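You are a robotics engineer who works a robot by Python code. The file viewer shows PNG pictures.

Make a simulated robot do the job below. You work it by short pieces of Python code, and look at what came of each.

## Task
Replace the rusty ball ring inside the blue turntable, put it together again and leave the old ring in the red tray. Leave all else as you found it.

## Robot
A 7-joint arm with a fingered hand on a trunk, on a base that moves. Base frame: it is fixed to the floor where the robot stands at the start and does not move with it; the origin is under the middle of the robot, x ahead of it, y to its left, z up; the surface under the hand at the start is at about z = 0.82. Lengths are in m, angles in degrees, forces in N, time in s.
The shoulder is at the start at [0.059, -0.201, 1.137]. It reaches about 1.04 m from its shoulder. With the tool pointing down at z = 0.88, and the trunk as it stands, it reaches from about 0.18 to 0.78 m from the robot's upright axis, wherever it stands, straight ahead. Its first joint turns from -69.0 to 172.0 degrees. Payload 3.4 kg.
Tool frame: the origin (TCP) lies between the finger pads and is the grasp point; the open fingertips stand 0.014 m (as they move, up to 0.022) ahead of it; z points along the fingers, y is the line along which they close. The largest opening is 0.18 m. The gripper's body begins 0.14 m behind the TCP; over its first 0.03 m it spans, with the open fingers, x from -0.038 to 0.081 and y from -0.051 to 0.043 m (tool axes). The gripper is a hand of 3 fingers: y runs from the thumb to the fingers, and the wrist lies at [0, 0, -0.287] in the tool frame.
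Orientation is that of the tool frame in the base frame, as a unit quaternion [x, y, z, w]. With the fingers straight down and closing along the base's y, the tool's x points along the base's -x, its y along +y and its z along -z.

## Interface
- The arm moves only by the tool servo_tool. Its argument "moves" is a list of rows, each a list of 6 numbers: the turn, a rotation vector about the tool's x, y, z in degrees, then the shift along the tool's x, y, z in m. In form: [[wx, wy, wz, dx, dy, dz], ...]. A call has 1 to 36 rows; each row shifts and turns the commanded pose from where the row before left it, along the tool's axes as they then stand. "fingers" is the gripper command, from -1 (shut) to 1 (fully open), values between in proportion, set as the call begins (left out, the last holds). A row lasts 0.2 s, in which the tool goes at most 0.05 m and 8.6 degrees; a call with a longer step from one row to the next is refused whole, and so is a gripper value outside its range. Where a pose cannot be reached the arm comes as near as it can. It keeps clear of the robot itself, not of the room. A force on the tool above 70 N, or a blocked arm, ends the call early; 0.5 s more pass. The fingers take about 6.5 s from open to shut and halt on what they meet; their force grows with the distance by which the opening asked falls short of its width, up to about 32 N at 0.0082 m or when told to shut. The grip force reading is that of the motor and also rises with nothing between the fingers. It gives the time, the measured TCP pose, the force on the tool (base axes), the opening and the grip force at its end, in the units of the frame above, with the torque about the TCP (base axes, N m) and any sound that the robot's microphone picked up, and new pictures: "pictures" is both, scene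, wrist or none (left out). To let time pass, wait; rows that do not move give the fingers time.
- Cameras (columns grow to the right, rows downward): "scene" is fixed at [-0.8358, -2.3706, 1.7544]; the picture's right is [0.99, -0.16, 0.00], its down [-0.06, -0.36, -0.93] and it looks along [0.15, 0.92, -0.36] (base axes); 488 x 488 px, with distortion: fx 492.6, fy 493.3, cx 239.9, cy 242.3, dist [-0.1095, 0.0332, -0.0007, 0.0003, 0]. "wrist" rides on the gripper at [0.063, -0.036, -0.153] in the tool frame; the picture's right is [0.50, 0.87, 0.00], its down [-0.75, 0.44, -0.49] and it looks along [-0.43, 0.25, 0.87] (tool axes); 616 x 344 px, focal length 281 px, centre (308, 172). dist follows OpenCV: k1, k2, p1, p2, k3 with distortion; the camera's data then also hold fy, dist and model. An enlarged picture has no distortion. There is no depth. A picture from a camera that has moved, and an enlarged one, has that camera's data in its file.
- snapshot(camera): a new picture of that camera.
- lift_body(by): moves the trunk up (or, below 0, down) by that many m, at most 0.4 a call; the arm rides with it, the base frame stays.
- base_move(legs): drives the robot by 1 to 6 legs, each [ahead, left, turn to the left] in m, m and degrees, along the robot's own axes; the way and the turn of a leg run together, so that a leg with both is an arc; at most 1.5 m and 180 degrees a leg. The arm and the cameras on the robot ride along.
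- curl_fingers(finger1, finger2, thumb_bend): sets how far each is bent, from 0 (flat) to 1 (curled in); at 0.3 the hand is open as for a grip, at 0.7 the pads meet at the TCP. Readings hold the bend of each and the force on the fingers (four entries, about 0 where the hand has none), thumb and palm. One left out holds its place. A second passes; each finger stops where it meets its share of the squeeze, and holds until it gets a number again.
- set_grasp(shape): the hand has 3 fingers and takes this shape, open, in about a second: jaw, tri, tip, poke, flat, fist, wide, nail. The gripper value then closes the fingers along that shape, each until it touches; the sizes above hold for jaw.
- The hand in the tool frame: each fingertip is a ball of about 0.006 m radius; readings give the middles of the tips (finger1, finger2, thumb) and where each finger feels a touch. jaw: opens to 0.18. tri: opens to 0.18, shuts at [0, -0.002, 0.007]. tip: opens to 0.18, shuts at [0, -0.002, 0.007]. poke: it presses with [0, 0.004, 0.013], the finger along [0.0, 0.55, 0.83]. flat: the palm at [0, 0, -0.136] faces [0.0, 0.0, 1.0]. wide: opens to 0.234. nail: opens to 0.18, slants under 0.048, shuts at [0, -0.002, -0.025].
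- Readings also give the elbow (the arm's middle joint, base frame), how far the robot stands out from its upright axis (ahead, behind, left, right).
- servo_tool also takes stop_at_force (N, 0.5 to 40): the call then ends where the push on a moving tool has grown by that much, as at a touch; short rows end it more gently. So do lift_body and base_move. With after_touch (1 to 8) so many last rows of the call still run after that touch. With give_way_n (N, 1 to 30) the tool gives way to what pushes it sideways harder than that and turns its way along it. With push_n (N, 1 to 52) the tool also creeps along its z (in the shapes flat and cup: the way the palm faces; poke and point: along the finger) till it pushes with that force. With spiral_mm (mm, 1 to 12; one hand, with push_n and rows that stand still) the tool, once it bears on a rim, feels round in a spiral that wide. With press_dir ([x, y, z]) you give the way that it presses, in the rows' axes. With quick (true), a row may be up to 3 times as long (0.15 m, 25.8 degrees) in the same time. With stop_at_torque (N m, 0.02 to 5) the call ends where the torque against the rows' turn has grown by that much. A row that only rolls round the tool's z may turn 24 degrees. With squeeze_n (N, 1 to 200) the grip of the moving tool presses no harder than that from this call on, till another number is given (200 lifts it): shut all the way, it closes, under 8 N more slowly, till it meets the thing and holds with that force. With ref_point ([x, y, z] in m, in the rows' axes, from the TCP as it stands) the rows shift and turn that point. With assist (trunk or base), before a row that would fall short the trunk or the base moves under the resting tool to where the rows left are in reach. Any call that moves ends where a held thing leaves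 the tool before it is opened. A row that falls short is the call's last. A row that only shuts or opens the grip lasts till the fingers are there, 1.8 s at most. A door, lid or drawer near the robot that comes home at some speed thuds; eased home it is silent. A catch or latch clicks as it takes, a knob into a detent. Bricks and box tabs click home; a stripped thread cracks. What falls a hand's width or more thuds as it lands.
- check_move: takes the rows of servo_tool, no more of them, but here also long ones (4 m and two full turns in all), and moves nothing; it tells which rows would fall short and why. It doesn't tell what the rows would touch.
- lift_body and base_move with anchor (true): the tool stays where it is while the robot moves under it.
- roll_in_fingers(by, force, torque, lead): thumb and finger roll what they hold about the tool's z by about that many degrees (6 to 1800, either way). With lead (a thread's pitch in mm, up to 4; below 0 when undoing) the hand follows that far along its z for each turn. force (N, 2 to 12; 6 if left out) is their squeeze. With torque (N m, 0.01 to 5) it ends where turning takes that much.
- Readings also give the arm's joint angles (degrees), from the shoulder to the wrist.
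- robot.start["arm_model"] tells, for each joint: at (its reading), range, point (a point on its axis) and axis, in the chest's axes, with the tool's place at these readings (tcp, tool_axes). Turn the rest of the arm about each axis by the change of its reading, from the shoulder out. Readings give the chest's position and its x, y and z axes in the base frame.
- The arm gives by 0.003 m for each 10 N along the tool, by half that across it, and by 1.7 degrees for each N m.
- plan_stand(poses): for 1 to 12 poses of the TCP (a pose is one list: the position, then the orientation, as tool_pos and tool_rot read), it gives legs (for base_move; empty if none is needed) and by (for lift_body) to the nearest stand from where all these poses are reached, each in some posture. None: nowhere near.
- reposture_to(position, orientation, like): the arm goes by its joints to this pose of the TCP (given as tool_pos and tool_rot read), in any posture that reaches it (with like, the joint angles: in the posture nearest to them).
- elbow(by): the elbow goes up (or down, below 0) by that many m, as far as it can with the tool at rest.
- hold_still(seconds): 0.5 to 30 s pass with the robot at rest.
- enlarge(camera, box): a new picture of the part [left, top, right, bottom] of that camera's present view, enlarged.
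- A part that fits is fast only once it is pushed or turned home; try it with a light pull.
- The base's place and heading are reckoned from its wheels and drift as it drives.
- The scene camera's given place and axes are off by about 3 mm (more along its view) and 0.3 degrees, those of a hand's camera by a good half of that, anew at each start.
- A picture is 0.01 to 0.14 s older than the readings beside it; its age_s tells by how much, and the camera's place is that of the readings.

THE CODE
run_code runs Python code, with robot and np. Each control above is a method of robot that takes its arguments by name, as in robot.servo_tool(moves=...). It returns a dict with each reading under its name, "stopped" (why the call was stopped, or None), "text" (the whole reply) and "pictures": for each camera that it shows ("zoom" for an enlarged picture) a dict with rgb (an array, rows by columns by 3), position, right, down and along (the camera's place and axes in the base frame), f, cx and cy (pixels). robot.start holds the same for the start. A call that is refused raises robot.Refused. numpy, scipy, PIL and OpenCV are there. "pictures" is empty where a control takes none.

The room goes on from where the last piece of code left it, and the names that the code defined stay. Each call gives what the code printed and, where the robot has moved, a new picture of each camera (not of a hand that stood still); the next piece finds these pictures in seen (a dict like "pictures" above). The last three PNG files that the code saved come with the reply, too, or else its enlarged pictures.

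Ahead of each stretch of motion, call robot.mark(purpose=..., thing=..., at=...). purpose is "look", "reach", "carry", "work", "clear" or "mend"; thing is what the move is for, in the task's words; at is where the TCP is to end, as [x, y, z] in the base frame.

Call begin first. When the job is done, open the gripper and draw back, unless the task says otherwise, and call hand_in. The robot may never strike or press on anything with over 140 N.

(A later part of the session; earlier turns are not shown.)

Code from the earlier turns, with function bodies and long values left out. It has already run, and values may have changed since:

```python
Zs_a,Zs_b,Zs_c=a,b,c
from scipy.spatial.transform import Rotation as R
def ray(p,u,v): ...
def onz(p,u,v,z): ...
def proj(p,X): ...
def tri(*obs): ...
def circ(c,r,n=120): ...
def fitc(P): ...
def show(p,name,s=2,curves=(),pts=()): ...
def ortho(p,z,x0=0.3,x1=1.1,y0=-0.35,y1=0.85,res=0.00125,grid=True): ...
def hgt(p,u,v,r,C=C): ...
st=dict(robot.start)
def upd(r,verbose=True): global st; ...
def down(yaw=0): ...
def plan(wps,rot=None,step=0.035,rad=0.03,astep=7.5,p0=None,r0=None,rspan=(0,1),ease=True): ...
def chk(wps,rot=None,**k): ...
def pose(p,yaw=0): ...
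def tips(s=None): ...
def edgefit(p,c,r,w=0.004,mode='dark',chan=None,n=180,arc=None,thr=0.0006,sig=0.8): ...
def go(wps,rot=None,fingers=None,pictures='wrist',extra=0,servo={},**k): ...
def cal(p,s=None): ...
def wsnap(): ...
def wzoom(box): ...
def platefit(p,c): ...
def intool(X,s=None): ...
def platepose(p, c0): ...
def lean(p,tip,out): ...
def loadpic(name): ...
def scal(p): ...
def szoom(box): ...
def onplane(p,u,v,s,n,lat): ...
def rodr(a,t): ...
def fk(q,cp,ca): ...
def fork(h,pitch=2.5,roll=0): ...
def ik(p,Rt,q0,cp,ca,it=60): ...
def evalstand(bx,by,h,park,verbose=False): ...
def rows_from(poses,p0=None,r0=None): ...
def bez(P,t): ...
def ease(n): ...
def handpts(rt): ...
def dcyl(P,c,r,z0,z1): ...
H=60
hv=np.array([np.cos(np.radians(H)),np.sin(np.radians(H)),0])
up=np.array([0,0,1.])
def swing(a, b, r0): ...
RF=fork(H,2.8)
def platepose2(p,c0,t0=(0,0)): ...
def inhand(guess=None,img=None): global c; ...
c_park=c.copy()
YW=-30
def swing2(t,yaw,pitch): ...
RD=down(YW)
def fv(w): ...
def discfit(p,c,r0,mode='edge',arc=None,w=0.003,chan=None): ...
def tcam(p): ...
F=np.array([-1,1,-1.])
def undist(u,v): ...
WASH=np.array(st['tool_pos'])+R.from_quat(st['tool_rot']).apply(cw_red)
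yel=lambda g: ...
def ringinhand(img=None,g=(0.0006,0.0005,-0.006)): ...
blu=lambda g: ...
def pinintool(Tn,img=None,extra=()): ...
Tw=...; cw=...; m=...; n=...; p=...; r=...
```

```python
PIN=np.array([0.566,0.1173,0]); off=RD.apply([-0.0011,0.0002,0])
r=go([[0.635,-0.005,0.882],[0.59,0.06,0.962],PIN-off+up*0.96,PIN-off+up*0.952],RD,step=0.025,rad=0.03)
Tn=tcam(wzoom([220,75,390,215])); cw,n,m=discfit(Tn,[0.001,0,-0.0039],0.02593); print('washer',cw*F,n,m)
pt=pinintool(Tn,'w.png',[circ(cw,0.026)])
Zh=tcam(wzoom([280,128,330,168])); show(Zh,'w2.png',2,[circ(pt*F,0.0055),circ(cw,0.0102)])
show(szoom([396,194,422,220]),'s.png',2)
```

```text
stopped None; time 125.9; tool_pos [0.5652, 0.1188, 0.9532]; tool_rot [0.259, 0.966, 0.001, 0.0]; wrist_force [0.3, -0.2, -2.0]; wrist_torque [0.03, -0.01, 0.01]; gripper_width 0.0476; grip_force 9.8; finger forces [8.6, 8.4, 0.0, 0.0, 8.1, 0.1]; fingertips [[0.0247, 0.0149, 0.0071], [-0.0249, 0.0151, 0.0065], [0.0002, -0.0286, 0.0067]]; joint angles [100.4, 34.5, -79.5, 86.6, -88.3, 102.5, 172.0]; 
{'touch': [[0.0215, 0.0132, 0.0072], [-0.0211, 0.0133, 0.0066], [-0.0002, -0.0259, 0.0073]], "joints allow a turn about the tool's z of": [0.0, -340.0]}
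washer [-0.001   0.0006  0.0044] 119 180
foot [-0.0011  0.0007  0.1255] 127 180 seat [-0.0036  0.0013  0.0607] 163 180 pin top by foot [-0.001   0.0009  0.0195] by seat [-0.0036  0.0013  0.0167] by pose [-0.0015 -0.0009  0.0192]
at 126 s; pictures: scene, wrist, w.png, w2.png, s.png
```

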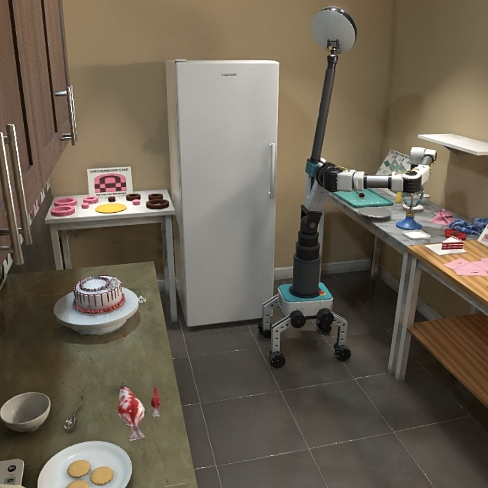

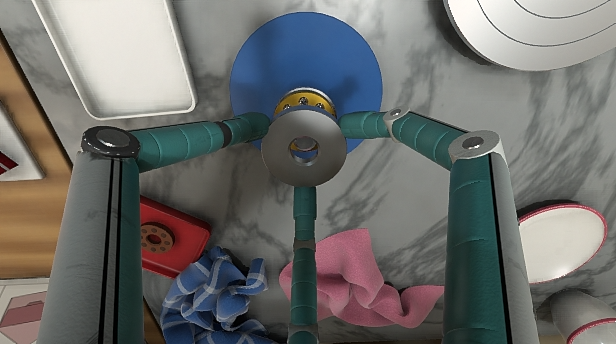

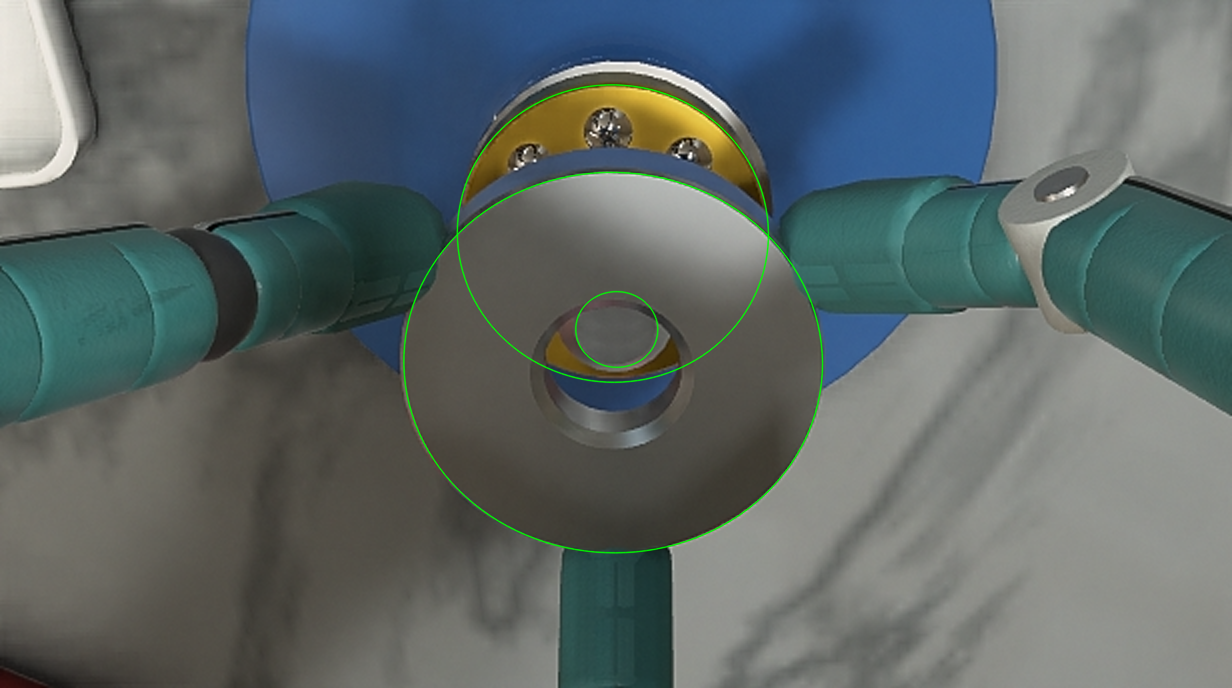

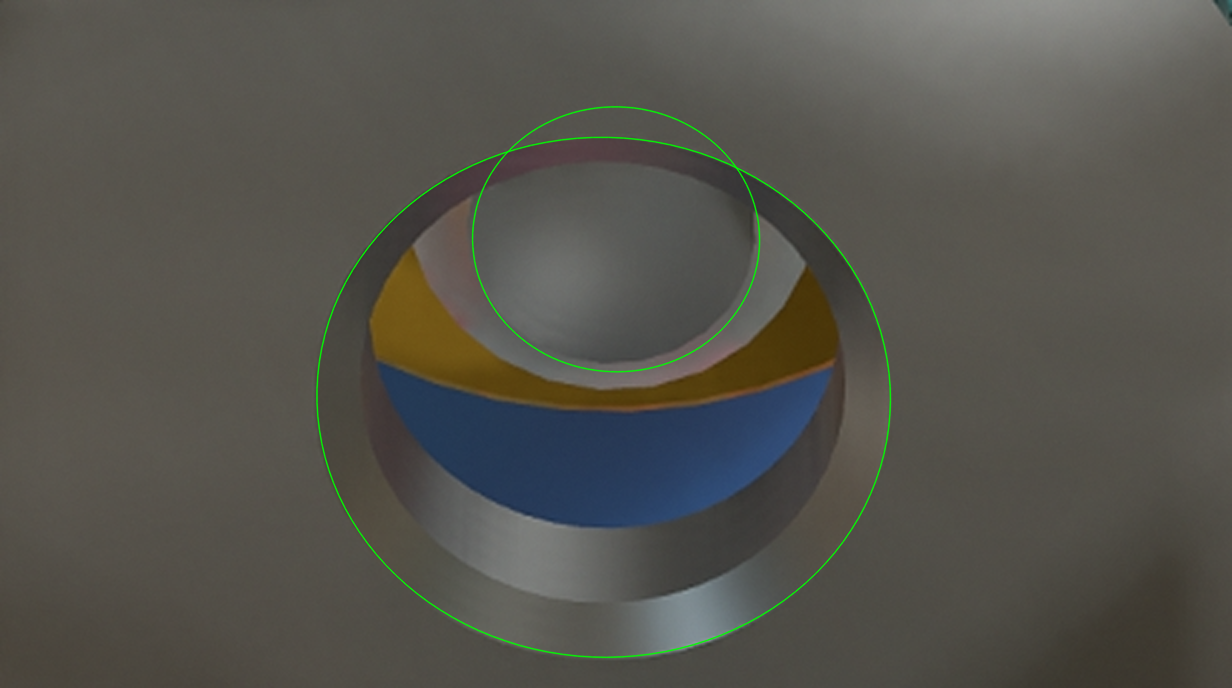

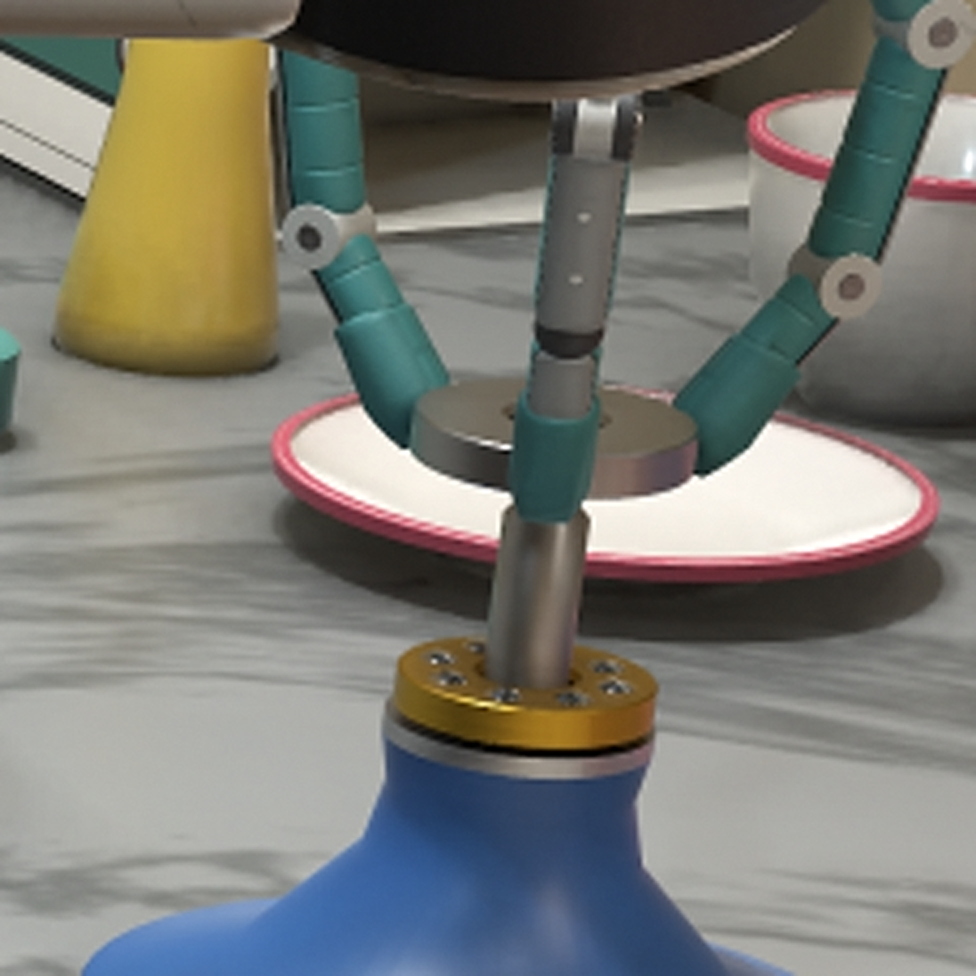

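```python
r=upd(robot.servo_tool(moves=[[0,0,0,0.0002,0.0001,0.003]]+[[0,0,0,0,0,0.003]]*3+[[0,0,0,0,0,0.004]]*6+[[0,0,0,0,0,0.002]]*4,stop_at_force=4,pictures='wrist'))
show(szoom([398,200,420,222]),'s0.png',1)
if r['tool_pos'][2]<0.9155:
    robot.mark(purpose='clear',thing='steel washer of the turntable',at=[0.565,0.118,0.97])
    r=upd(robot.servo_tool(moves=[[0]*6],fingers=fv(0.07),pictures='wrist'))
Tn=tcam(wzoom([235,100,375,220])); cw,n,m=discfit(Tn,[0.001,0,-0.0039],0.02593); print('washer',cw*F,n,m,np.array(st['tool_pos'])+R.from_quat(st['tool_rot']).apply(cw*F))
WC=wsnap(); print('parked plate',platepose2(WC,c_park))
show(Tn,'w.png',2); show(szoom([398,200,420,222]),'s.png',2)
```

```text
stopped stopped in row 14: the force on the tool changed by as much as was asked; the commanded pose now lies on the row's line, as far along as the tool got; time 129.6; tool_pos [0.5651, 0.1182, 0.9115]; tool_rot [0.259, 0.966, 0.001, 0.0]; wrist_force [0.7, 0.1, 1.8]; wrist_torque [0.03, -0.03, 0.03]; gripper_width 0.0473; grip_force 9.9; finger forces [8.6, 8.9, 0.1, 0.0, 8.6, 0.0]; fingertips [[0.0247, 0.0149, 0.0071], [-0.0249, 0.0151, 0.0065], [0.0002, -0.0286, 0.0067]]; joint angles [97.0, 35.2, -80.7, 87.9, -90.7, 99.2, 172.2]; 
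{'touch': [[0.022, 0.0136, 0.0069], [-0.0206, 0.0127, 0.007], [0.0005, -0.0249, 0.0064]], "joints allow a turn about the tool's z of": [0.0, -340.0], 'stopped in row 14': "the force on the tool changed by as much as was asked; the commanded pose now lies on the row's line, as far along as the tool got"}
stopped None; time 131.3; tool_pos [0.5651, 0.1183, 0.9111]; tool_rot [0.259, 0.966, 0.001, 0.0]; wrist_force [0.7, 0.5, -0.3]; wrist_torque [0.0, 0.0, 0.01]; gripper_width 0.0702; grip_force 0.1; finger forces [0.0, 0.0, 0.1, 0.1, 0.0, 0.1]; fingertips [[0.0358, 0.0212, 0.0064], [-0.0361, 0.0204, 0.0076], [0.0005, -0.0404, 0.007]]; joint angles [97.0, 35.2, -80.7, 88.0, -90.7, 99.2, 172.2]; 
{'mean force': [0.05, 0.26, 0.6], "joints allow a turn about the tool's z of": [0.0, -340.0]}
washer [-0.0011  0.0003  0.0032] 160 180 [0.5662 0.118  0.9079]
parked plate (array([0.4356, 0.3122, 0.8539]), array([-0.0788, -0.7766]), 9.346538800199256e-06)
at 131 s; pictures: scene, wrist, s0.png, w.png, s.png
```

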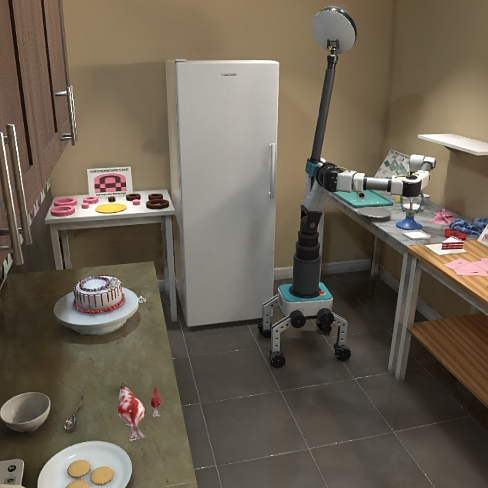

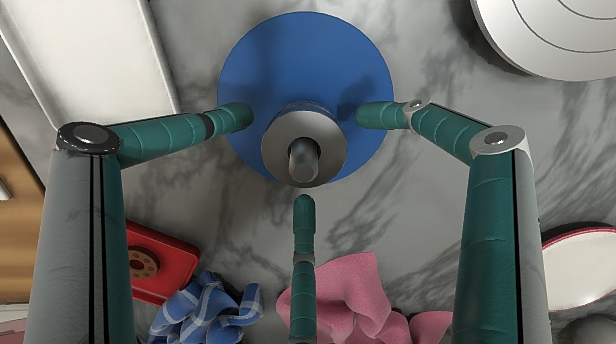

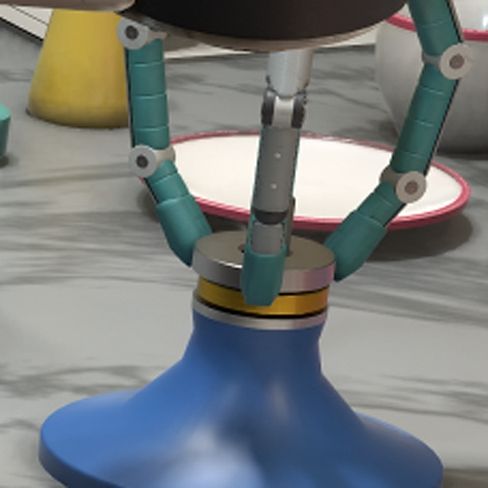

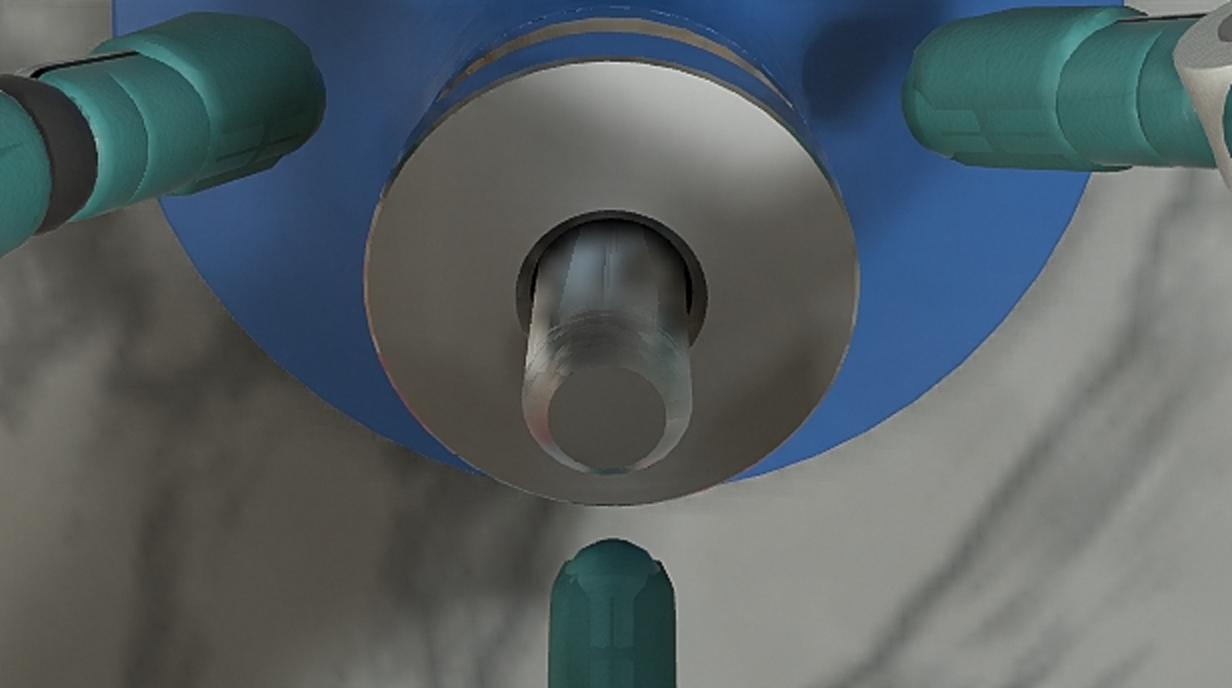

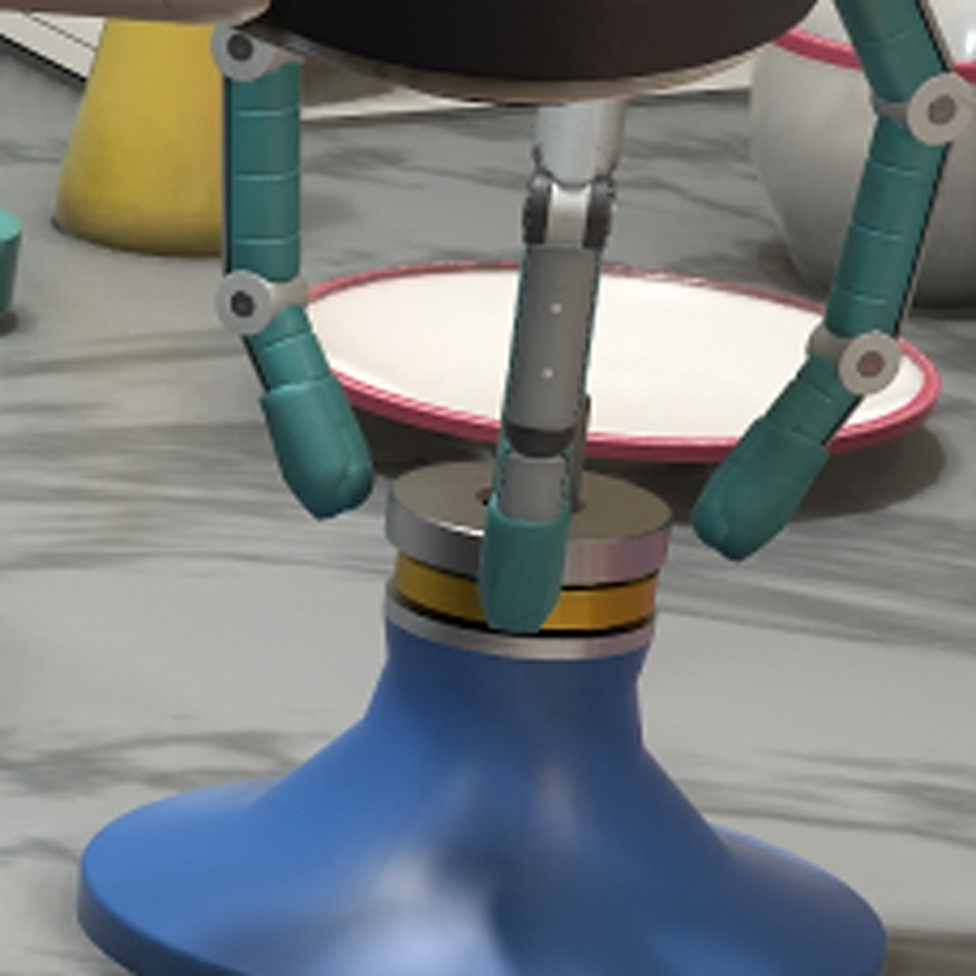

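```python
Za=scal(Zs_a); Zb=szoom([383,192,427,236])
fa=edgefit(Za,[0.548,0.155,0.82],0.075,w=0.01,mode='fall',chan=blu,arc=(170,310),thr=0.001); fb=edgefit(Zb,[0.566,0.118,0.82],0.075,w=0.01,mode='fall',chan=blu,arc=(170,310),thr=0.001); print(fa,fb)
HOME=np.array([0.548,0.1555,0])
robot.mark(purpose='mend',thing='blue turntable foot',at=[0.548,0.1555,0.886])
r=go([[0.566,0.118,0.8865]],RD,step=0.012)
r=upd(robot.servo_tool(moves=[[0]*6]*3,fingers=fv(0.036),squeeze_n=18,pictures='wrist'))
show(szoom([393,196,427,236]),'s0.png',2)
```

```text
(array([0.5478, 0.1548]), 0.07491, 180, 180) (array([0.5673, 0.119 ]), 0.07504, 127, 180)
stopped None; time 132.7; tool_pos [0.5649, 0.1166, 0.8863]; tool_rot [0.259, 0.966, 0.001, 0.0]; wrist_force [-0.8, 0.5, -0.1]; wrist_torque [-0.01, 0.0, -0.01]; gripper_width 0.0702; grip_force 0.1; finger forces [0.0, 0.0, 0.0, 0.0, 0.1, 0.1]; fingertips [[0.0358, 0.0212, 0.0064], [-0.0361, 0.0204, 0.0076], [0.0005, -0.0404, 0.007]]; joint angles [95.0, 35.6, -81.5, 88.3, -92.3, 97.2, 172.0]; 
{"joints allow a turn about the tool's z of": [0.0, -340.0]}
stopped None; time 134.6; tool_pos [0.5658, 0.1164, 0.8848]; tool_rot [0.259, 0.966, 0.001, 0.0]; wrist_force [-1.1, 0.5, -1.6]; wrist_torque [0.02, -0.02, -0.02]; gripper_width 0.046; grip_force 17.7; finger forces [15.5, 14.3, 0.0, 0.0, 14.8, 0.0]; fingertips [[0.0232, 0.0137, 0.0073], [-0.0224, 0.0133, 0.0066], [0.0001, -0.0255, 0.0058]]; joint angles [94.9, 35.6, -81.5, 88.4, -92.3, 97.1, 172.1]; 
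{'mean force': [-0.25, 0.15, -0.04], 'touch': [[0.0212, 0.0123, 0.0059], [-0.0203, 0.0114, 0.0048], [0.0003, -0.0231, 0.0044]], "joints allow a turn about the tool's z of": [0.0, -340.0]}
at 135 s; pictures: scene, wrist, s0.png
```

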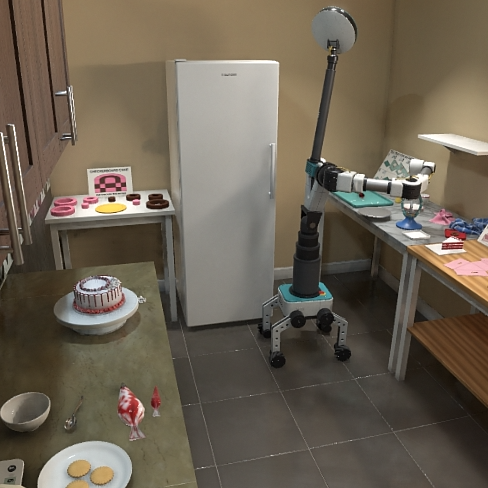

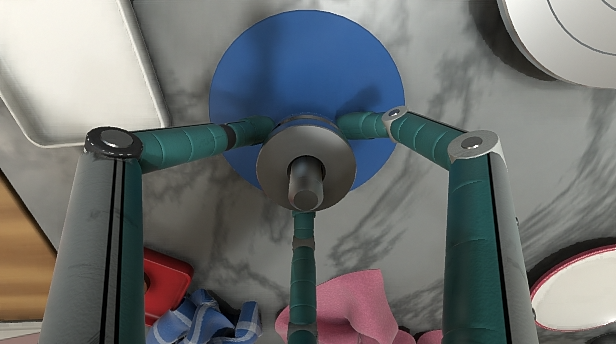

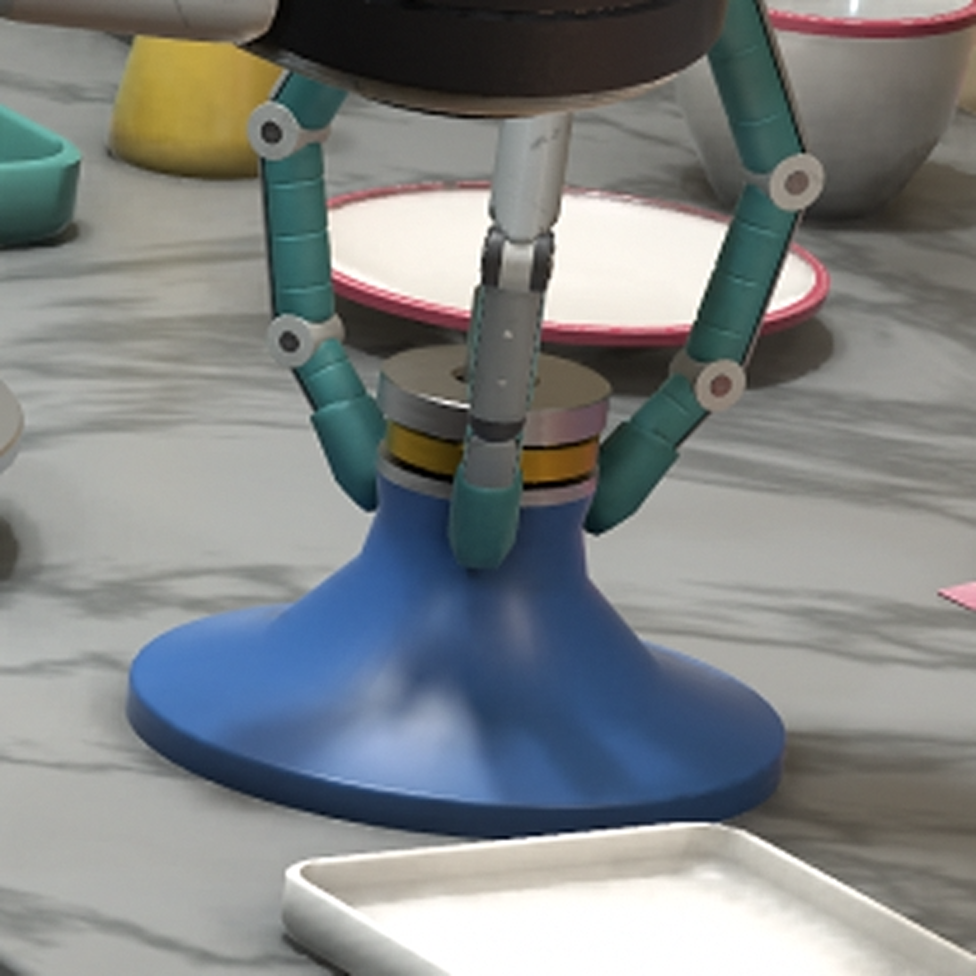

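```python
p=np.array(st['tool_pos']); tg=p+[-0.0205,0.038,0.0015]
t_=robot.check_move(moves=plan([tg,tg+up*0.08],RD,step=0.01))['text']; print(t_)
r=go([tg],RD if t_.startswith('every') else down(-22),step=0.005,ease=False,servo=dict(stop_at_force=25))
r=upd(robot.servo_tool(moves=[[0]*6],fingers=fv(0.075),pictures='wrist'))
Tw=tcam(wzoom([190,0,420,210])); cf,n,m=discfit(Tw,[0,0,-0.058],0.0749,mode='fall',chan=blu,w=0.007); PIN2=np.array(st['tool_pos'])+R.from_quat(st['tool_rot']).apply(cf*F); print(PIN2,n,m)
Zb=szoom([383,192,427,236]); print(edgefit(Zb,[0.548,0.155,0.82],0.075,w=0.01,mode='fall',chan=blu,arc=(170,310),thr=0.001)); show(Zb,'s.png',2)
```

```text
every row is in reach
fingertips at the last pose, as now bent (base frame): [[0.532, 0.179, 0.961], [0.572, 0.155, 0.962], [0.532, 0.133, 0.962]]
stopped None; time 137.4; tool_pos [0.5461, 0.1529, 0.8857]; tool_rot [0.26, 0.966, 0.0, -0.001]; wrist_force [2.2, -2.4, -3.9]; wrist_torque [0.02, -0.02, -0.04]; gripper_width 0.0459; grip_force 18.2; finger forces [15.6, 14.8, 0.0, 0.0, 16.1, 0.0]; fingertips [[0.0232, 0.0137, 0.0073], [-0.0244, 0.0127, 0.0061], [0.0001, -0.0255, 0.0058]]; joint angles [122.2, 27.9, -122.0, 91.6, -67.6, 71.3, 173.4]; 
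{'touch': [[0.0218, 0.012, 0.0053], [-0.0198, 0.0119, 0.0056], [-0.0002, -0.0234, 0.0051]], "joints allow a turn about the tool's z of": [0.0, -340.0]}
stopped None; time 140.4; tool_pos [0.5476, 0.1525, 0.8836]; tool_rot [0.259, 0.966, -0.001, 0.0]; wrist_force [0.2, -0.1, 0.3]; wrist_torque [0.0, 0.0, 0.02]; gripper_width 0.0755; grip_force 0.0; finger forces [0.0, 0.0, 0.0, 0.0, 0.0, 0.0]; fingertips [[0.038, 0.0224, 0.0077], [-0.0375, 0.0219, 0.0065], [0.0002, -0.0442, 0.0067]]; joint angles [121.8, 27.9, -121.9, 91.3, -67.7, 71.3, 173.0]; 
{'mean force': [0.61, -0.75, -0.46], "joints allow a turn about the tool's z of": [0.0, -340.0]}
[0.5481 0.153  0.8273] 133 180
(array([0.5481, 0.1553]), 0.07496, 179, 180)
at 140 s; pictures: scene, wrist, s.png
```

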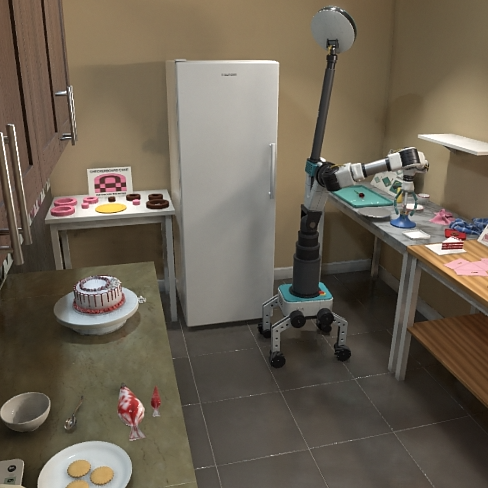

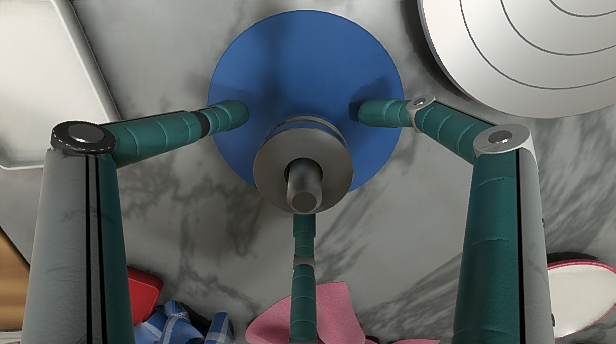

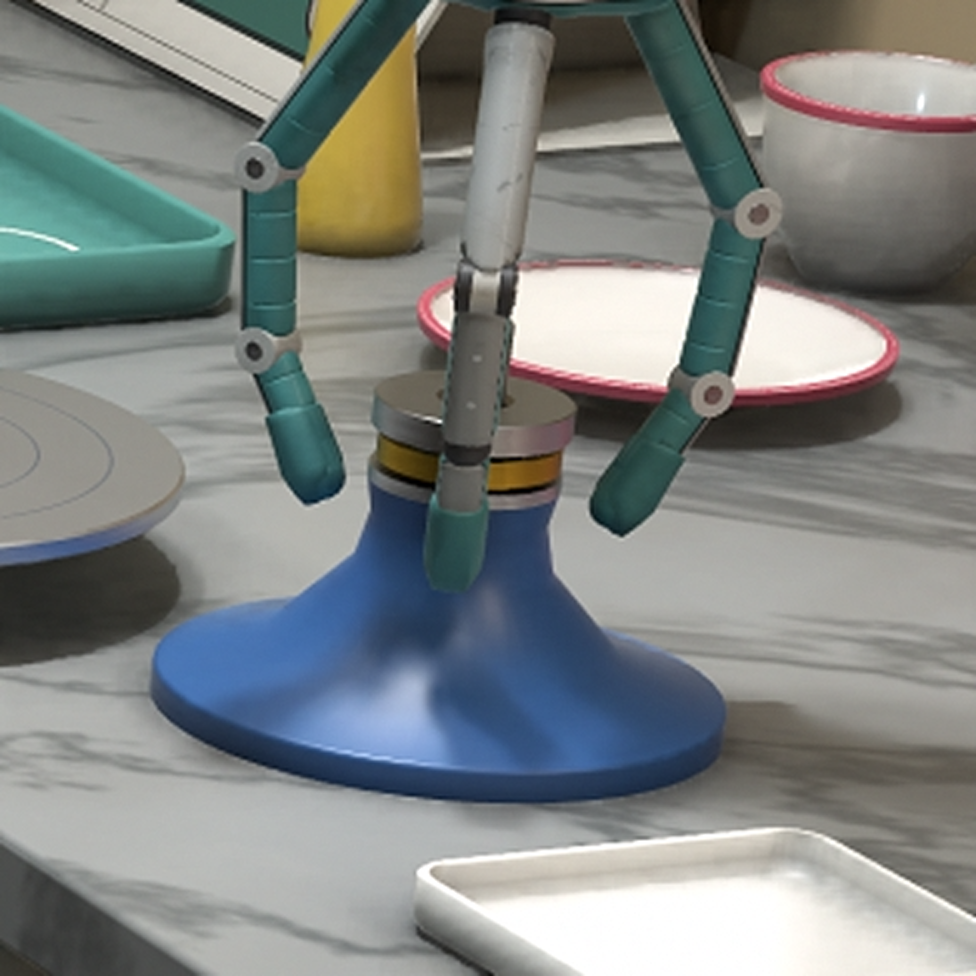

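```python
WD=wsnap(); Td=tcam(WD); g=intool(c_park)*F; cp_,t_,e_=platepose2(Td,g); Rt=R.from_quat(st['tool_rot'])
PL=np.array(st['tool_pos'])+Rt.apply(cp_*F); print('plate',PL,t_,e_,'pin-plate',PIN2-PL)
CC=np.array([0.5478,0.1535,0]); PK=np.array([0.436,0.312,0])
p0=np.array(st['tool_pos']); p1=p0*[1,1,0]+up*0.955; pre=PK-hv*0.13+up*0.876
poses=[(p0+(p1-p0)*t,down(YW+6*t*t)) for t in (0.12,0.36,0.68,1.0)]
w=np.r_[0.8,np.ones(24),0.7,0.5,0.25]; T=np.cumsum(w)/w.sum()
poses+=[(bez([p1,p1+[-0.03,0.0,0.13],pre+up*0.19-hv*0.01,pre],t),swing2(1-np.clip(t/0.96,0,1),YW+6,0.5)) for t in T]
print('clear plate',min(dcyl(p+r_.apply(handpts(0.072)),c_park,0.1,0.847,0.856) for p,r_ in poses),'pin',min(dcyl(p+r_.apply(handpts(0.066)),CC,0.03,0.82,0.935) for p,r_ in poses[4:]),'low',[round(float((p+r_.apply(handpts(0.078)))[:,2].min()),3) for p,r_ in poses[-8:]],max(np.linalg.norm(r_[:3]) for r_ in rows_from(poses)),len(poses))
more=[(PK+hv*.013+up*.872,fork(H,0.5)),(PK+hv*.013+up*1.0,RF),(CC+hv*.013+up*1.02,RF),(CC+hv*.013+up*.95,RF)]
print(robot.check_move(moves=rows_from(poses+more))['text'])
```

```text
plate [0.4365 0.3113 0.8538] [ 0.2176 -0.1239] 8.107875806028647e-06 pin-plate [ 0.1117 -0.1583 -0.0265]
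clear plate 0.03408266777680384 pin 0.03994407495534417 low [0.904, 0.894, 0.884, 0.874, 0.862, 0.85, 0.84, 0.834] 7.78185983712053 32
every row is in reach
fingertips at the last pose, as now bent (base frame): [[0.589, 0.155, 0.933], [0.523, 0.193, 0.933], [0.554, 0.171, 0.999]]
at 140 s; pictures: scene, wrist
```

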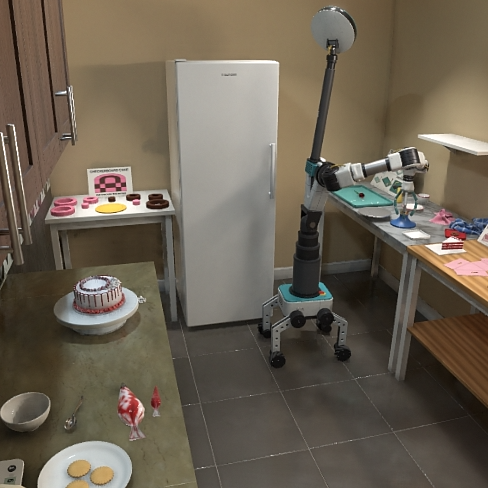

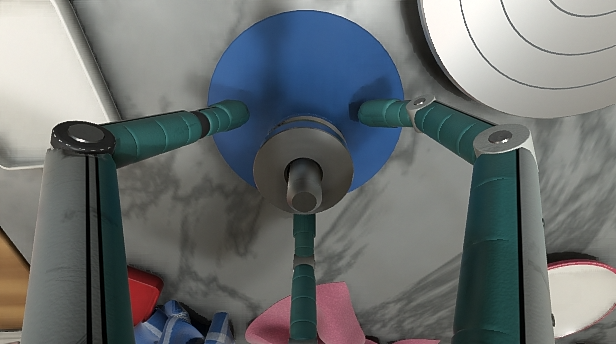

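```python
pre=PK-hv*0.135+up*0.880
poses=poses[:4]+[(bez([p1,p1+[-0.03,0.0,0.13],pre+up*0.19-hv*0.01,pre],t),swing2(1-np.clip(t/0.96,0,1),YW+6,0.5)) for t in T]
robot.mark(purpose='reach',thing='turntable plate',at=[0.4425,0.3233,0.872])
r=upd(robot.servo_tool(moves=rows_from(poses),fingers=0.03,squeeze_n=8,pictures='wrist')); print(r['elbow'])
Rt=R.from_quat(st['tool_rot']); print('pitch',np.degrees(np.arcsin(Rt.apply([0,0,1])[2])),'roll',np.degrees(np.arcsin(Rt.apply([1,0,0])[2])),tips())
show(wsnap(),'w.png',2,[circ(PK+up*0.855,0.1),circ(PK+up*0.847,0.1)],pts=tips()); show(szoom([350,180,430,260]),'s.png',2,pts=tips())
```

```text
stopped None; time 146.2; tool_pos [0.3821, 0.184, 0.9829]; tool_rot [0.685, -0.414, -0.011, -0.599]; wrist_force [-0.9, -0.5, 0.2]; wrist_torque [0.02, -0.02, -0.01]; gripper_width 0.1187; grip_force 0.1; finger forces [0.0, 0.0, 0.0, 0.0, 0.0, 0.0]; fingertips [[0.0579, 0.0332, 0.0075], [-0.0569, 0.0333, 0.007], [-0.0001, -0.0653, 0.0069]]; joint angles [91.0, 87.5, -107.4, 143.9, -83.0, 3.7, 5.2]; 
{'out of reach, approached as far as the arm can': 'row 25 (row 25: joint 4 at its end (1 is at the shoulder); short by 0.004 m and 2.0 degrees)', "joints allow a turn about the tool's z of": [170.0, -180.0]}
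[0.0823, -0.3605, 1.1279]
pitch -16.36932357713797 roll -30.74883775915311 [[0.4045 0.1602 0.9242]
 [0.3288 0.2234 0.983 ]
 [0.4233 0.1858 1.034 ]]
at 146 s; pictures: scene, wrist, w.png, s.png
```

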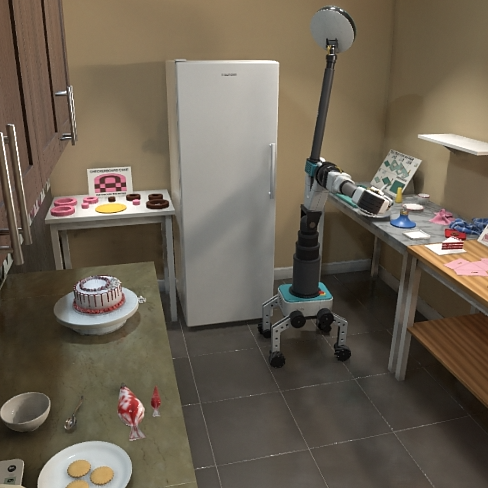

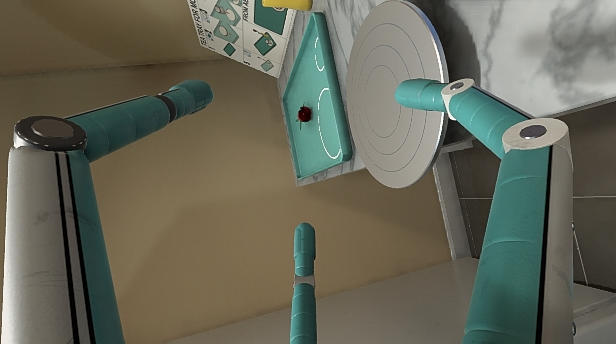

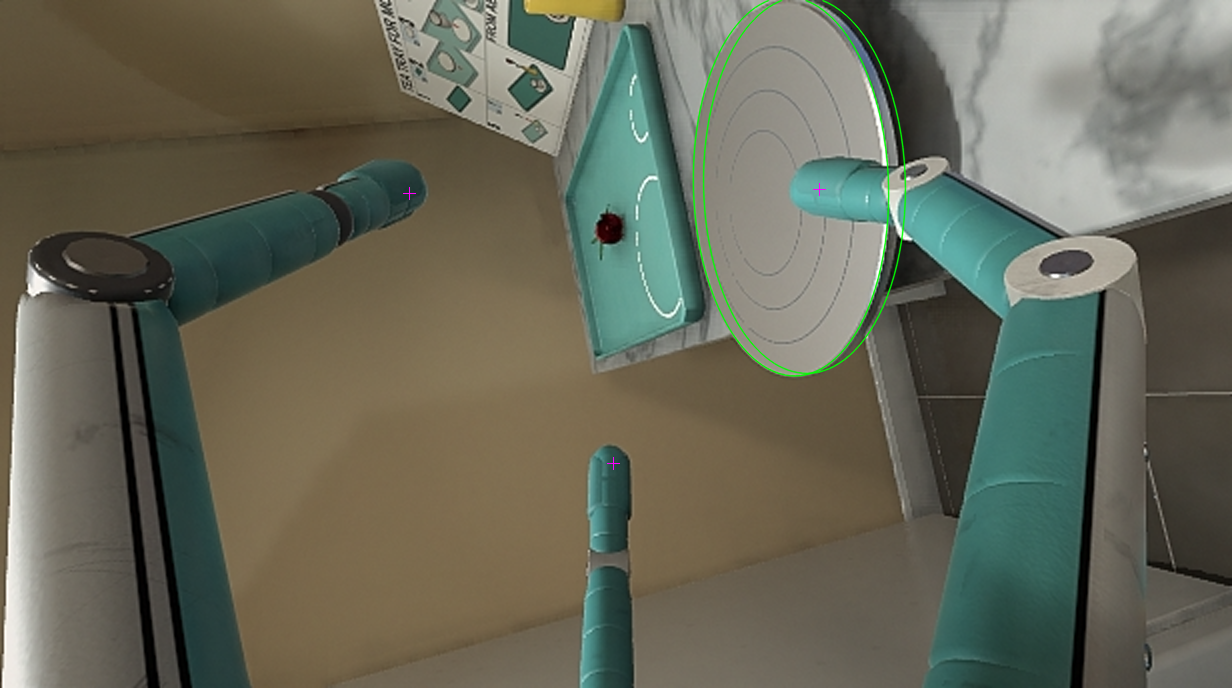

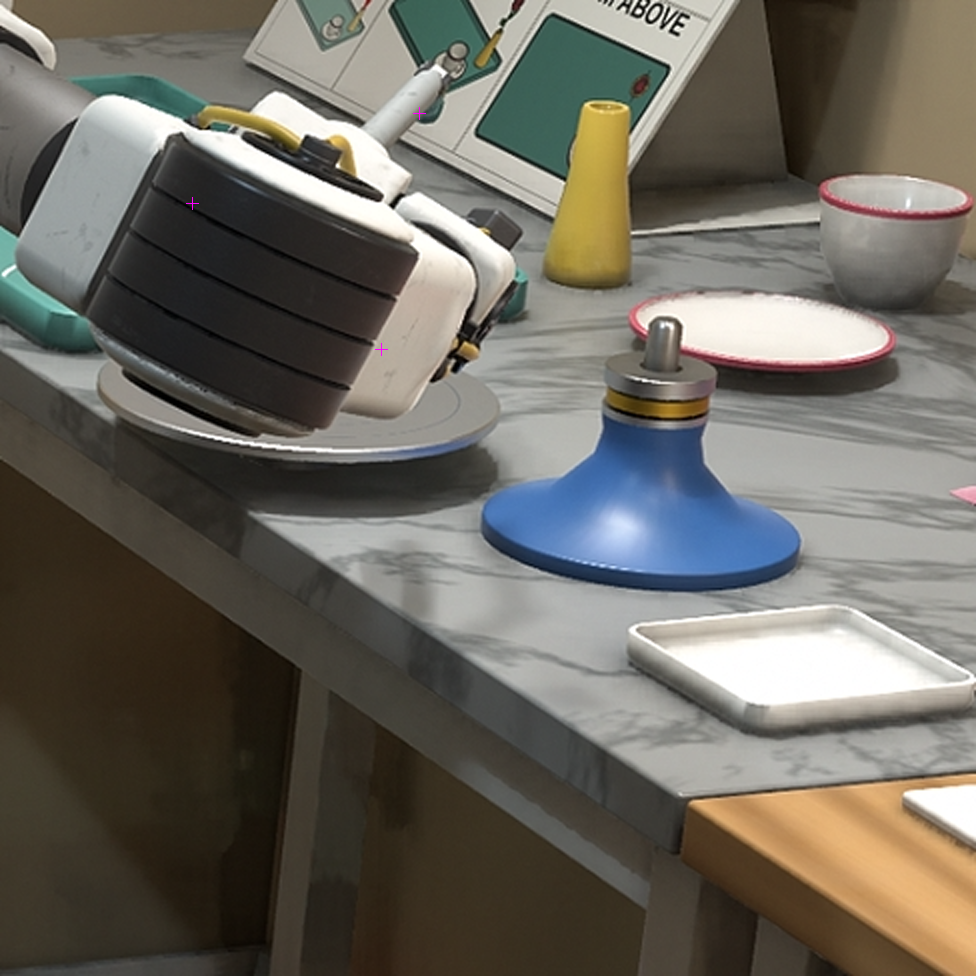

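```python
pre=PK-hv*0.125+up*0.880; p=np.array(st['tool_pos'])
rows=plan([PK-hv*0.125+up*0.94+[0.008,0,0],pre],fork(H,0.5),step=0.02,astep=7.5,rspan=(0,0.8))
pp=p.copy(); rr=R.from_quat(st['tool_rot']); cl=[]
for w_ in rows:
    pp=pp+rr.apply(w_[3:]); rr=rr*R.from_rotvec(np.radians(w_[:3])); P=pp+rr.apply(handpts(0.072)); cl.append((round(float(dcyl(P,c_park,0.1,0.847,0.856)),3),round(float(P[:,2].min()),3)))
print(cl)
print(robot.check_move(moves=rows+rows_from(more,pre,fork(H,0.5)))['text'])
```

```text
[(0.078, 0.914), (0.069, 0.907), (0.058, 0.898), (0.047, 0.888), (0.039, 0.878), (0.034, 0.868), (0.029, 0.856), (0.03, 0.845), (0.031, 0.841)]
every row is in reach
fingertips at the last pose, as now bent (base frame): [[0.61, 0.148, 0.918], [0.51, 0.206, 0.918], [0.557, 0.173, 1.017]]
at 146 s; pictures: scene, wrist
```

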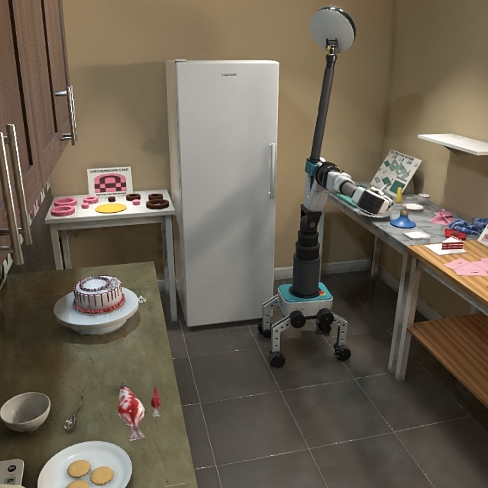

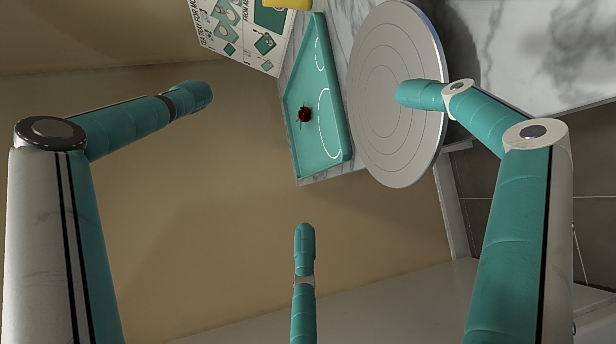

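```python
r=upd(robot.servo_tool(moves=rows,pictures='wrist')); print(r['elbow'])
def att():
    Rt=R.from_quat(st['tool_rot']); zz=Rt.apply([0,0,1]); print('heading %.2f pitch %.2f roll %.2f'%(np.degrees(np.arctan2(zz[1],zz[0])),np.degrees(np.arcsin(zz[2])),-np.degrees(np.arcsin(Rt.apply([1,0,0])[2]))),tips()[:,2])
att(); print(fk(st['joint angles'],np.array(st['chest position']),st['chest axes'])[2:])
show(wsnap(),'w.png',2,[circ(PK+up*0.855,0.1),circ(PK+up*0.847,0.1)],pts=tips()); show(szoom([340,180,430,270]),'s.png',2,pts=tips())
```

```text
stopped None; time 148.5; tool_pos [0.3743, 0.2091, 0.8817]; tool_rot [-0.68, 0.181, -0.184, 0.686]; wrist_force [0.5, -0.3, 0.7]; wrist_torque [-0.01, 0.04, 0.01]; gripper_width 0.1187; grip_force 0.0; finger forces [0.0, 0.0, 0.1, 0.0, 0.0, 0.0]; fingertips [[0.0579, 0.0332, 0.0075], [-0.0569, 0.0333, 0.007], [-0.0001, -0.0653, 0.0069]]; joint angles [59.8, 73.0, -102.8, 128.1, -118.1, -29.4, -13.1]; 
{"joints allow a turn about the tool's z of": [190.0, -200.0]}
[0.1456, -0.3361, 1.0542]
heading 60.08 pitch 0.53 roll -0.11 [0.8487 0.8484 0.9471]
(array([[ 0.0396,  0.0946,  1.1436],
       [ 0.0389,  0.0197,  1.1433],
       [ 0.065 , -0.0909,  1.1227],
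       [ 0.1453, -0.3399,  1.0509],
       [ 0.2022, -0.266 ,  0.9784],
       [ 0.229 , -0.0375,  0.8792],
       [ 0.2564,  0.0101,  0.8798]]), array([[-0.0085, -1.    , -0.0027],
       [-0.6023,  0.0073, -0.7982],
       [ 0.2253, -0.9578, -0.1787],
       [ 0.7571,  0.0566,  0.6509],
       [ 0.3436,  0.8129, -0.4703],
       [-0.8468,  0.4847,  0.2191],
       [ 0.4988,  0.8667,  0.0099]]))
at 149 s; pictures: scene, wrist, w.png, s.png
```

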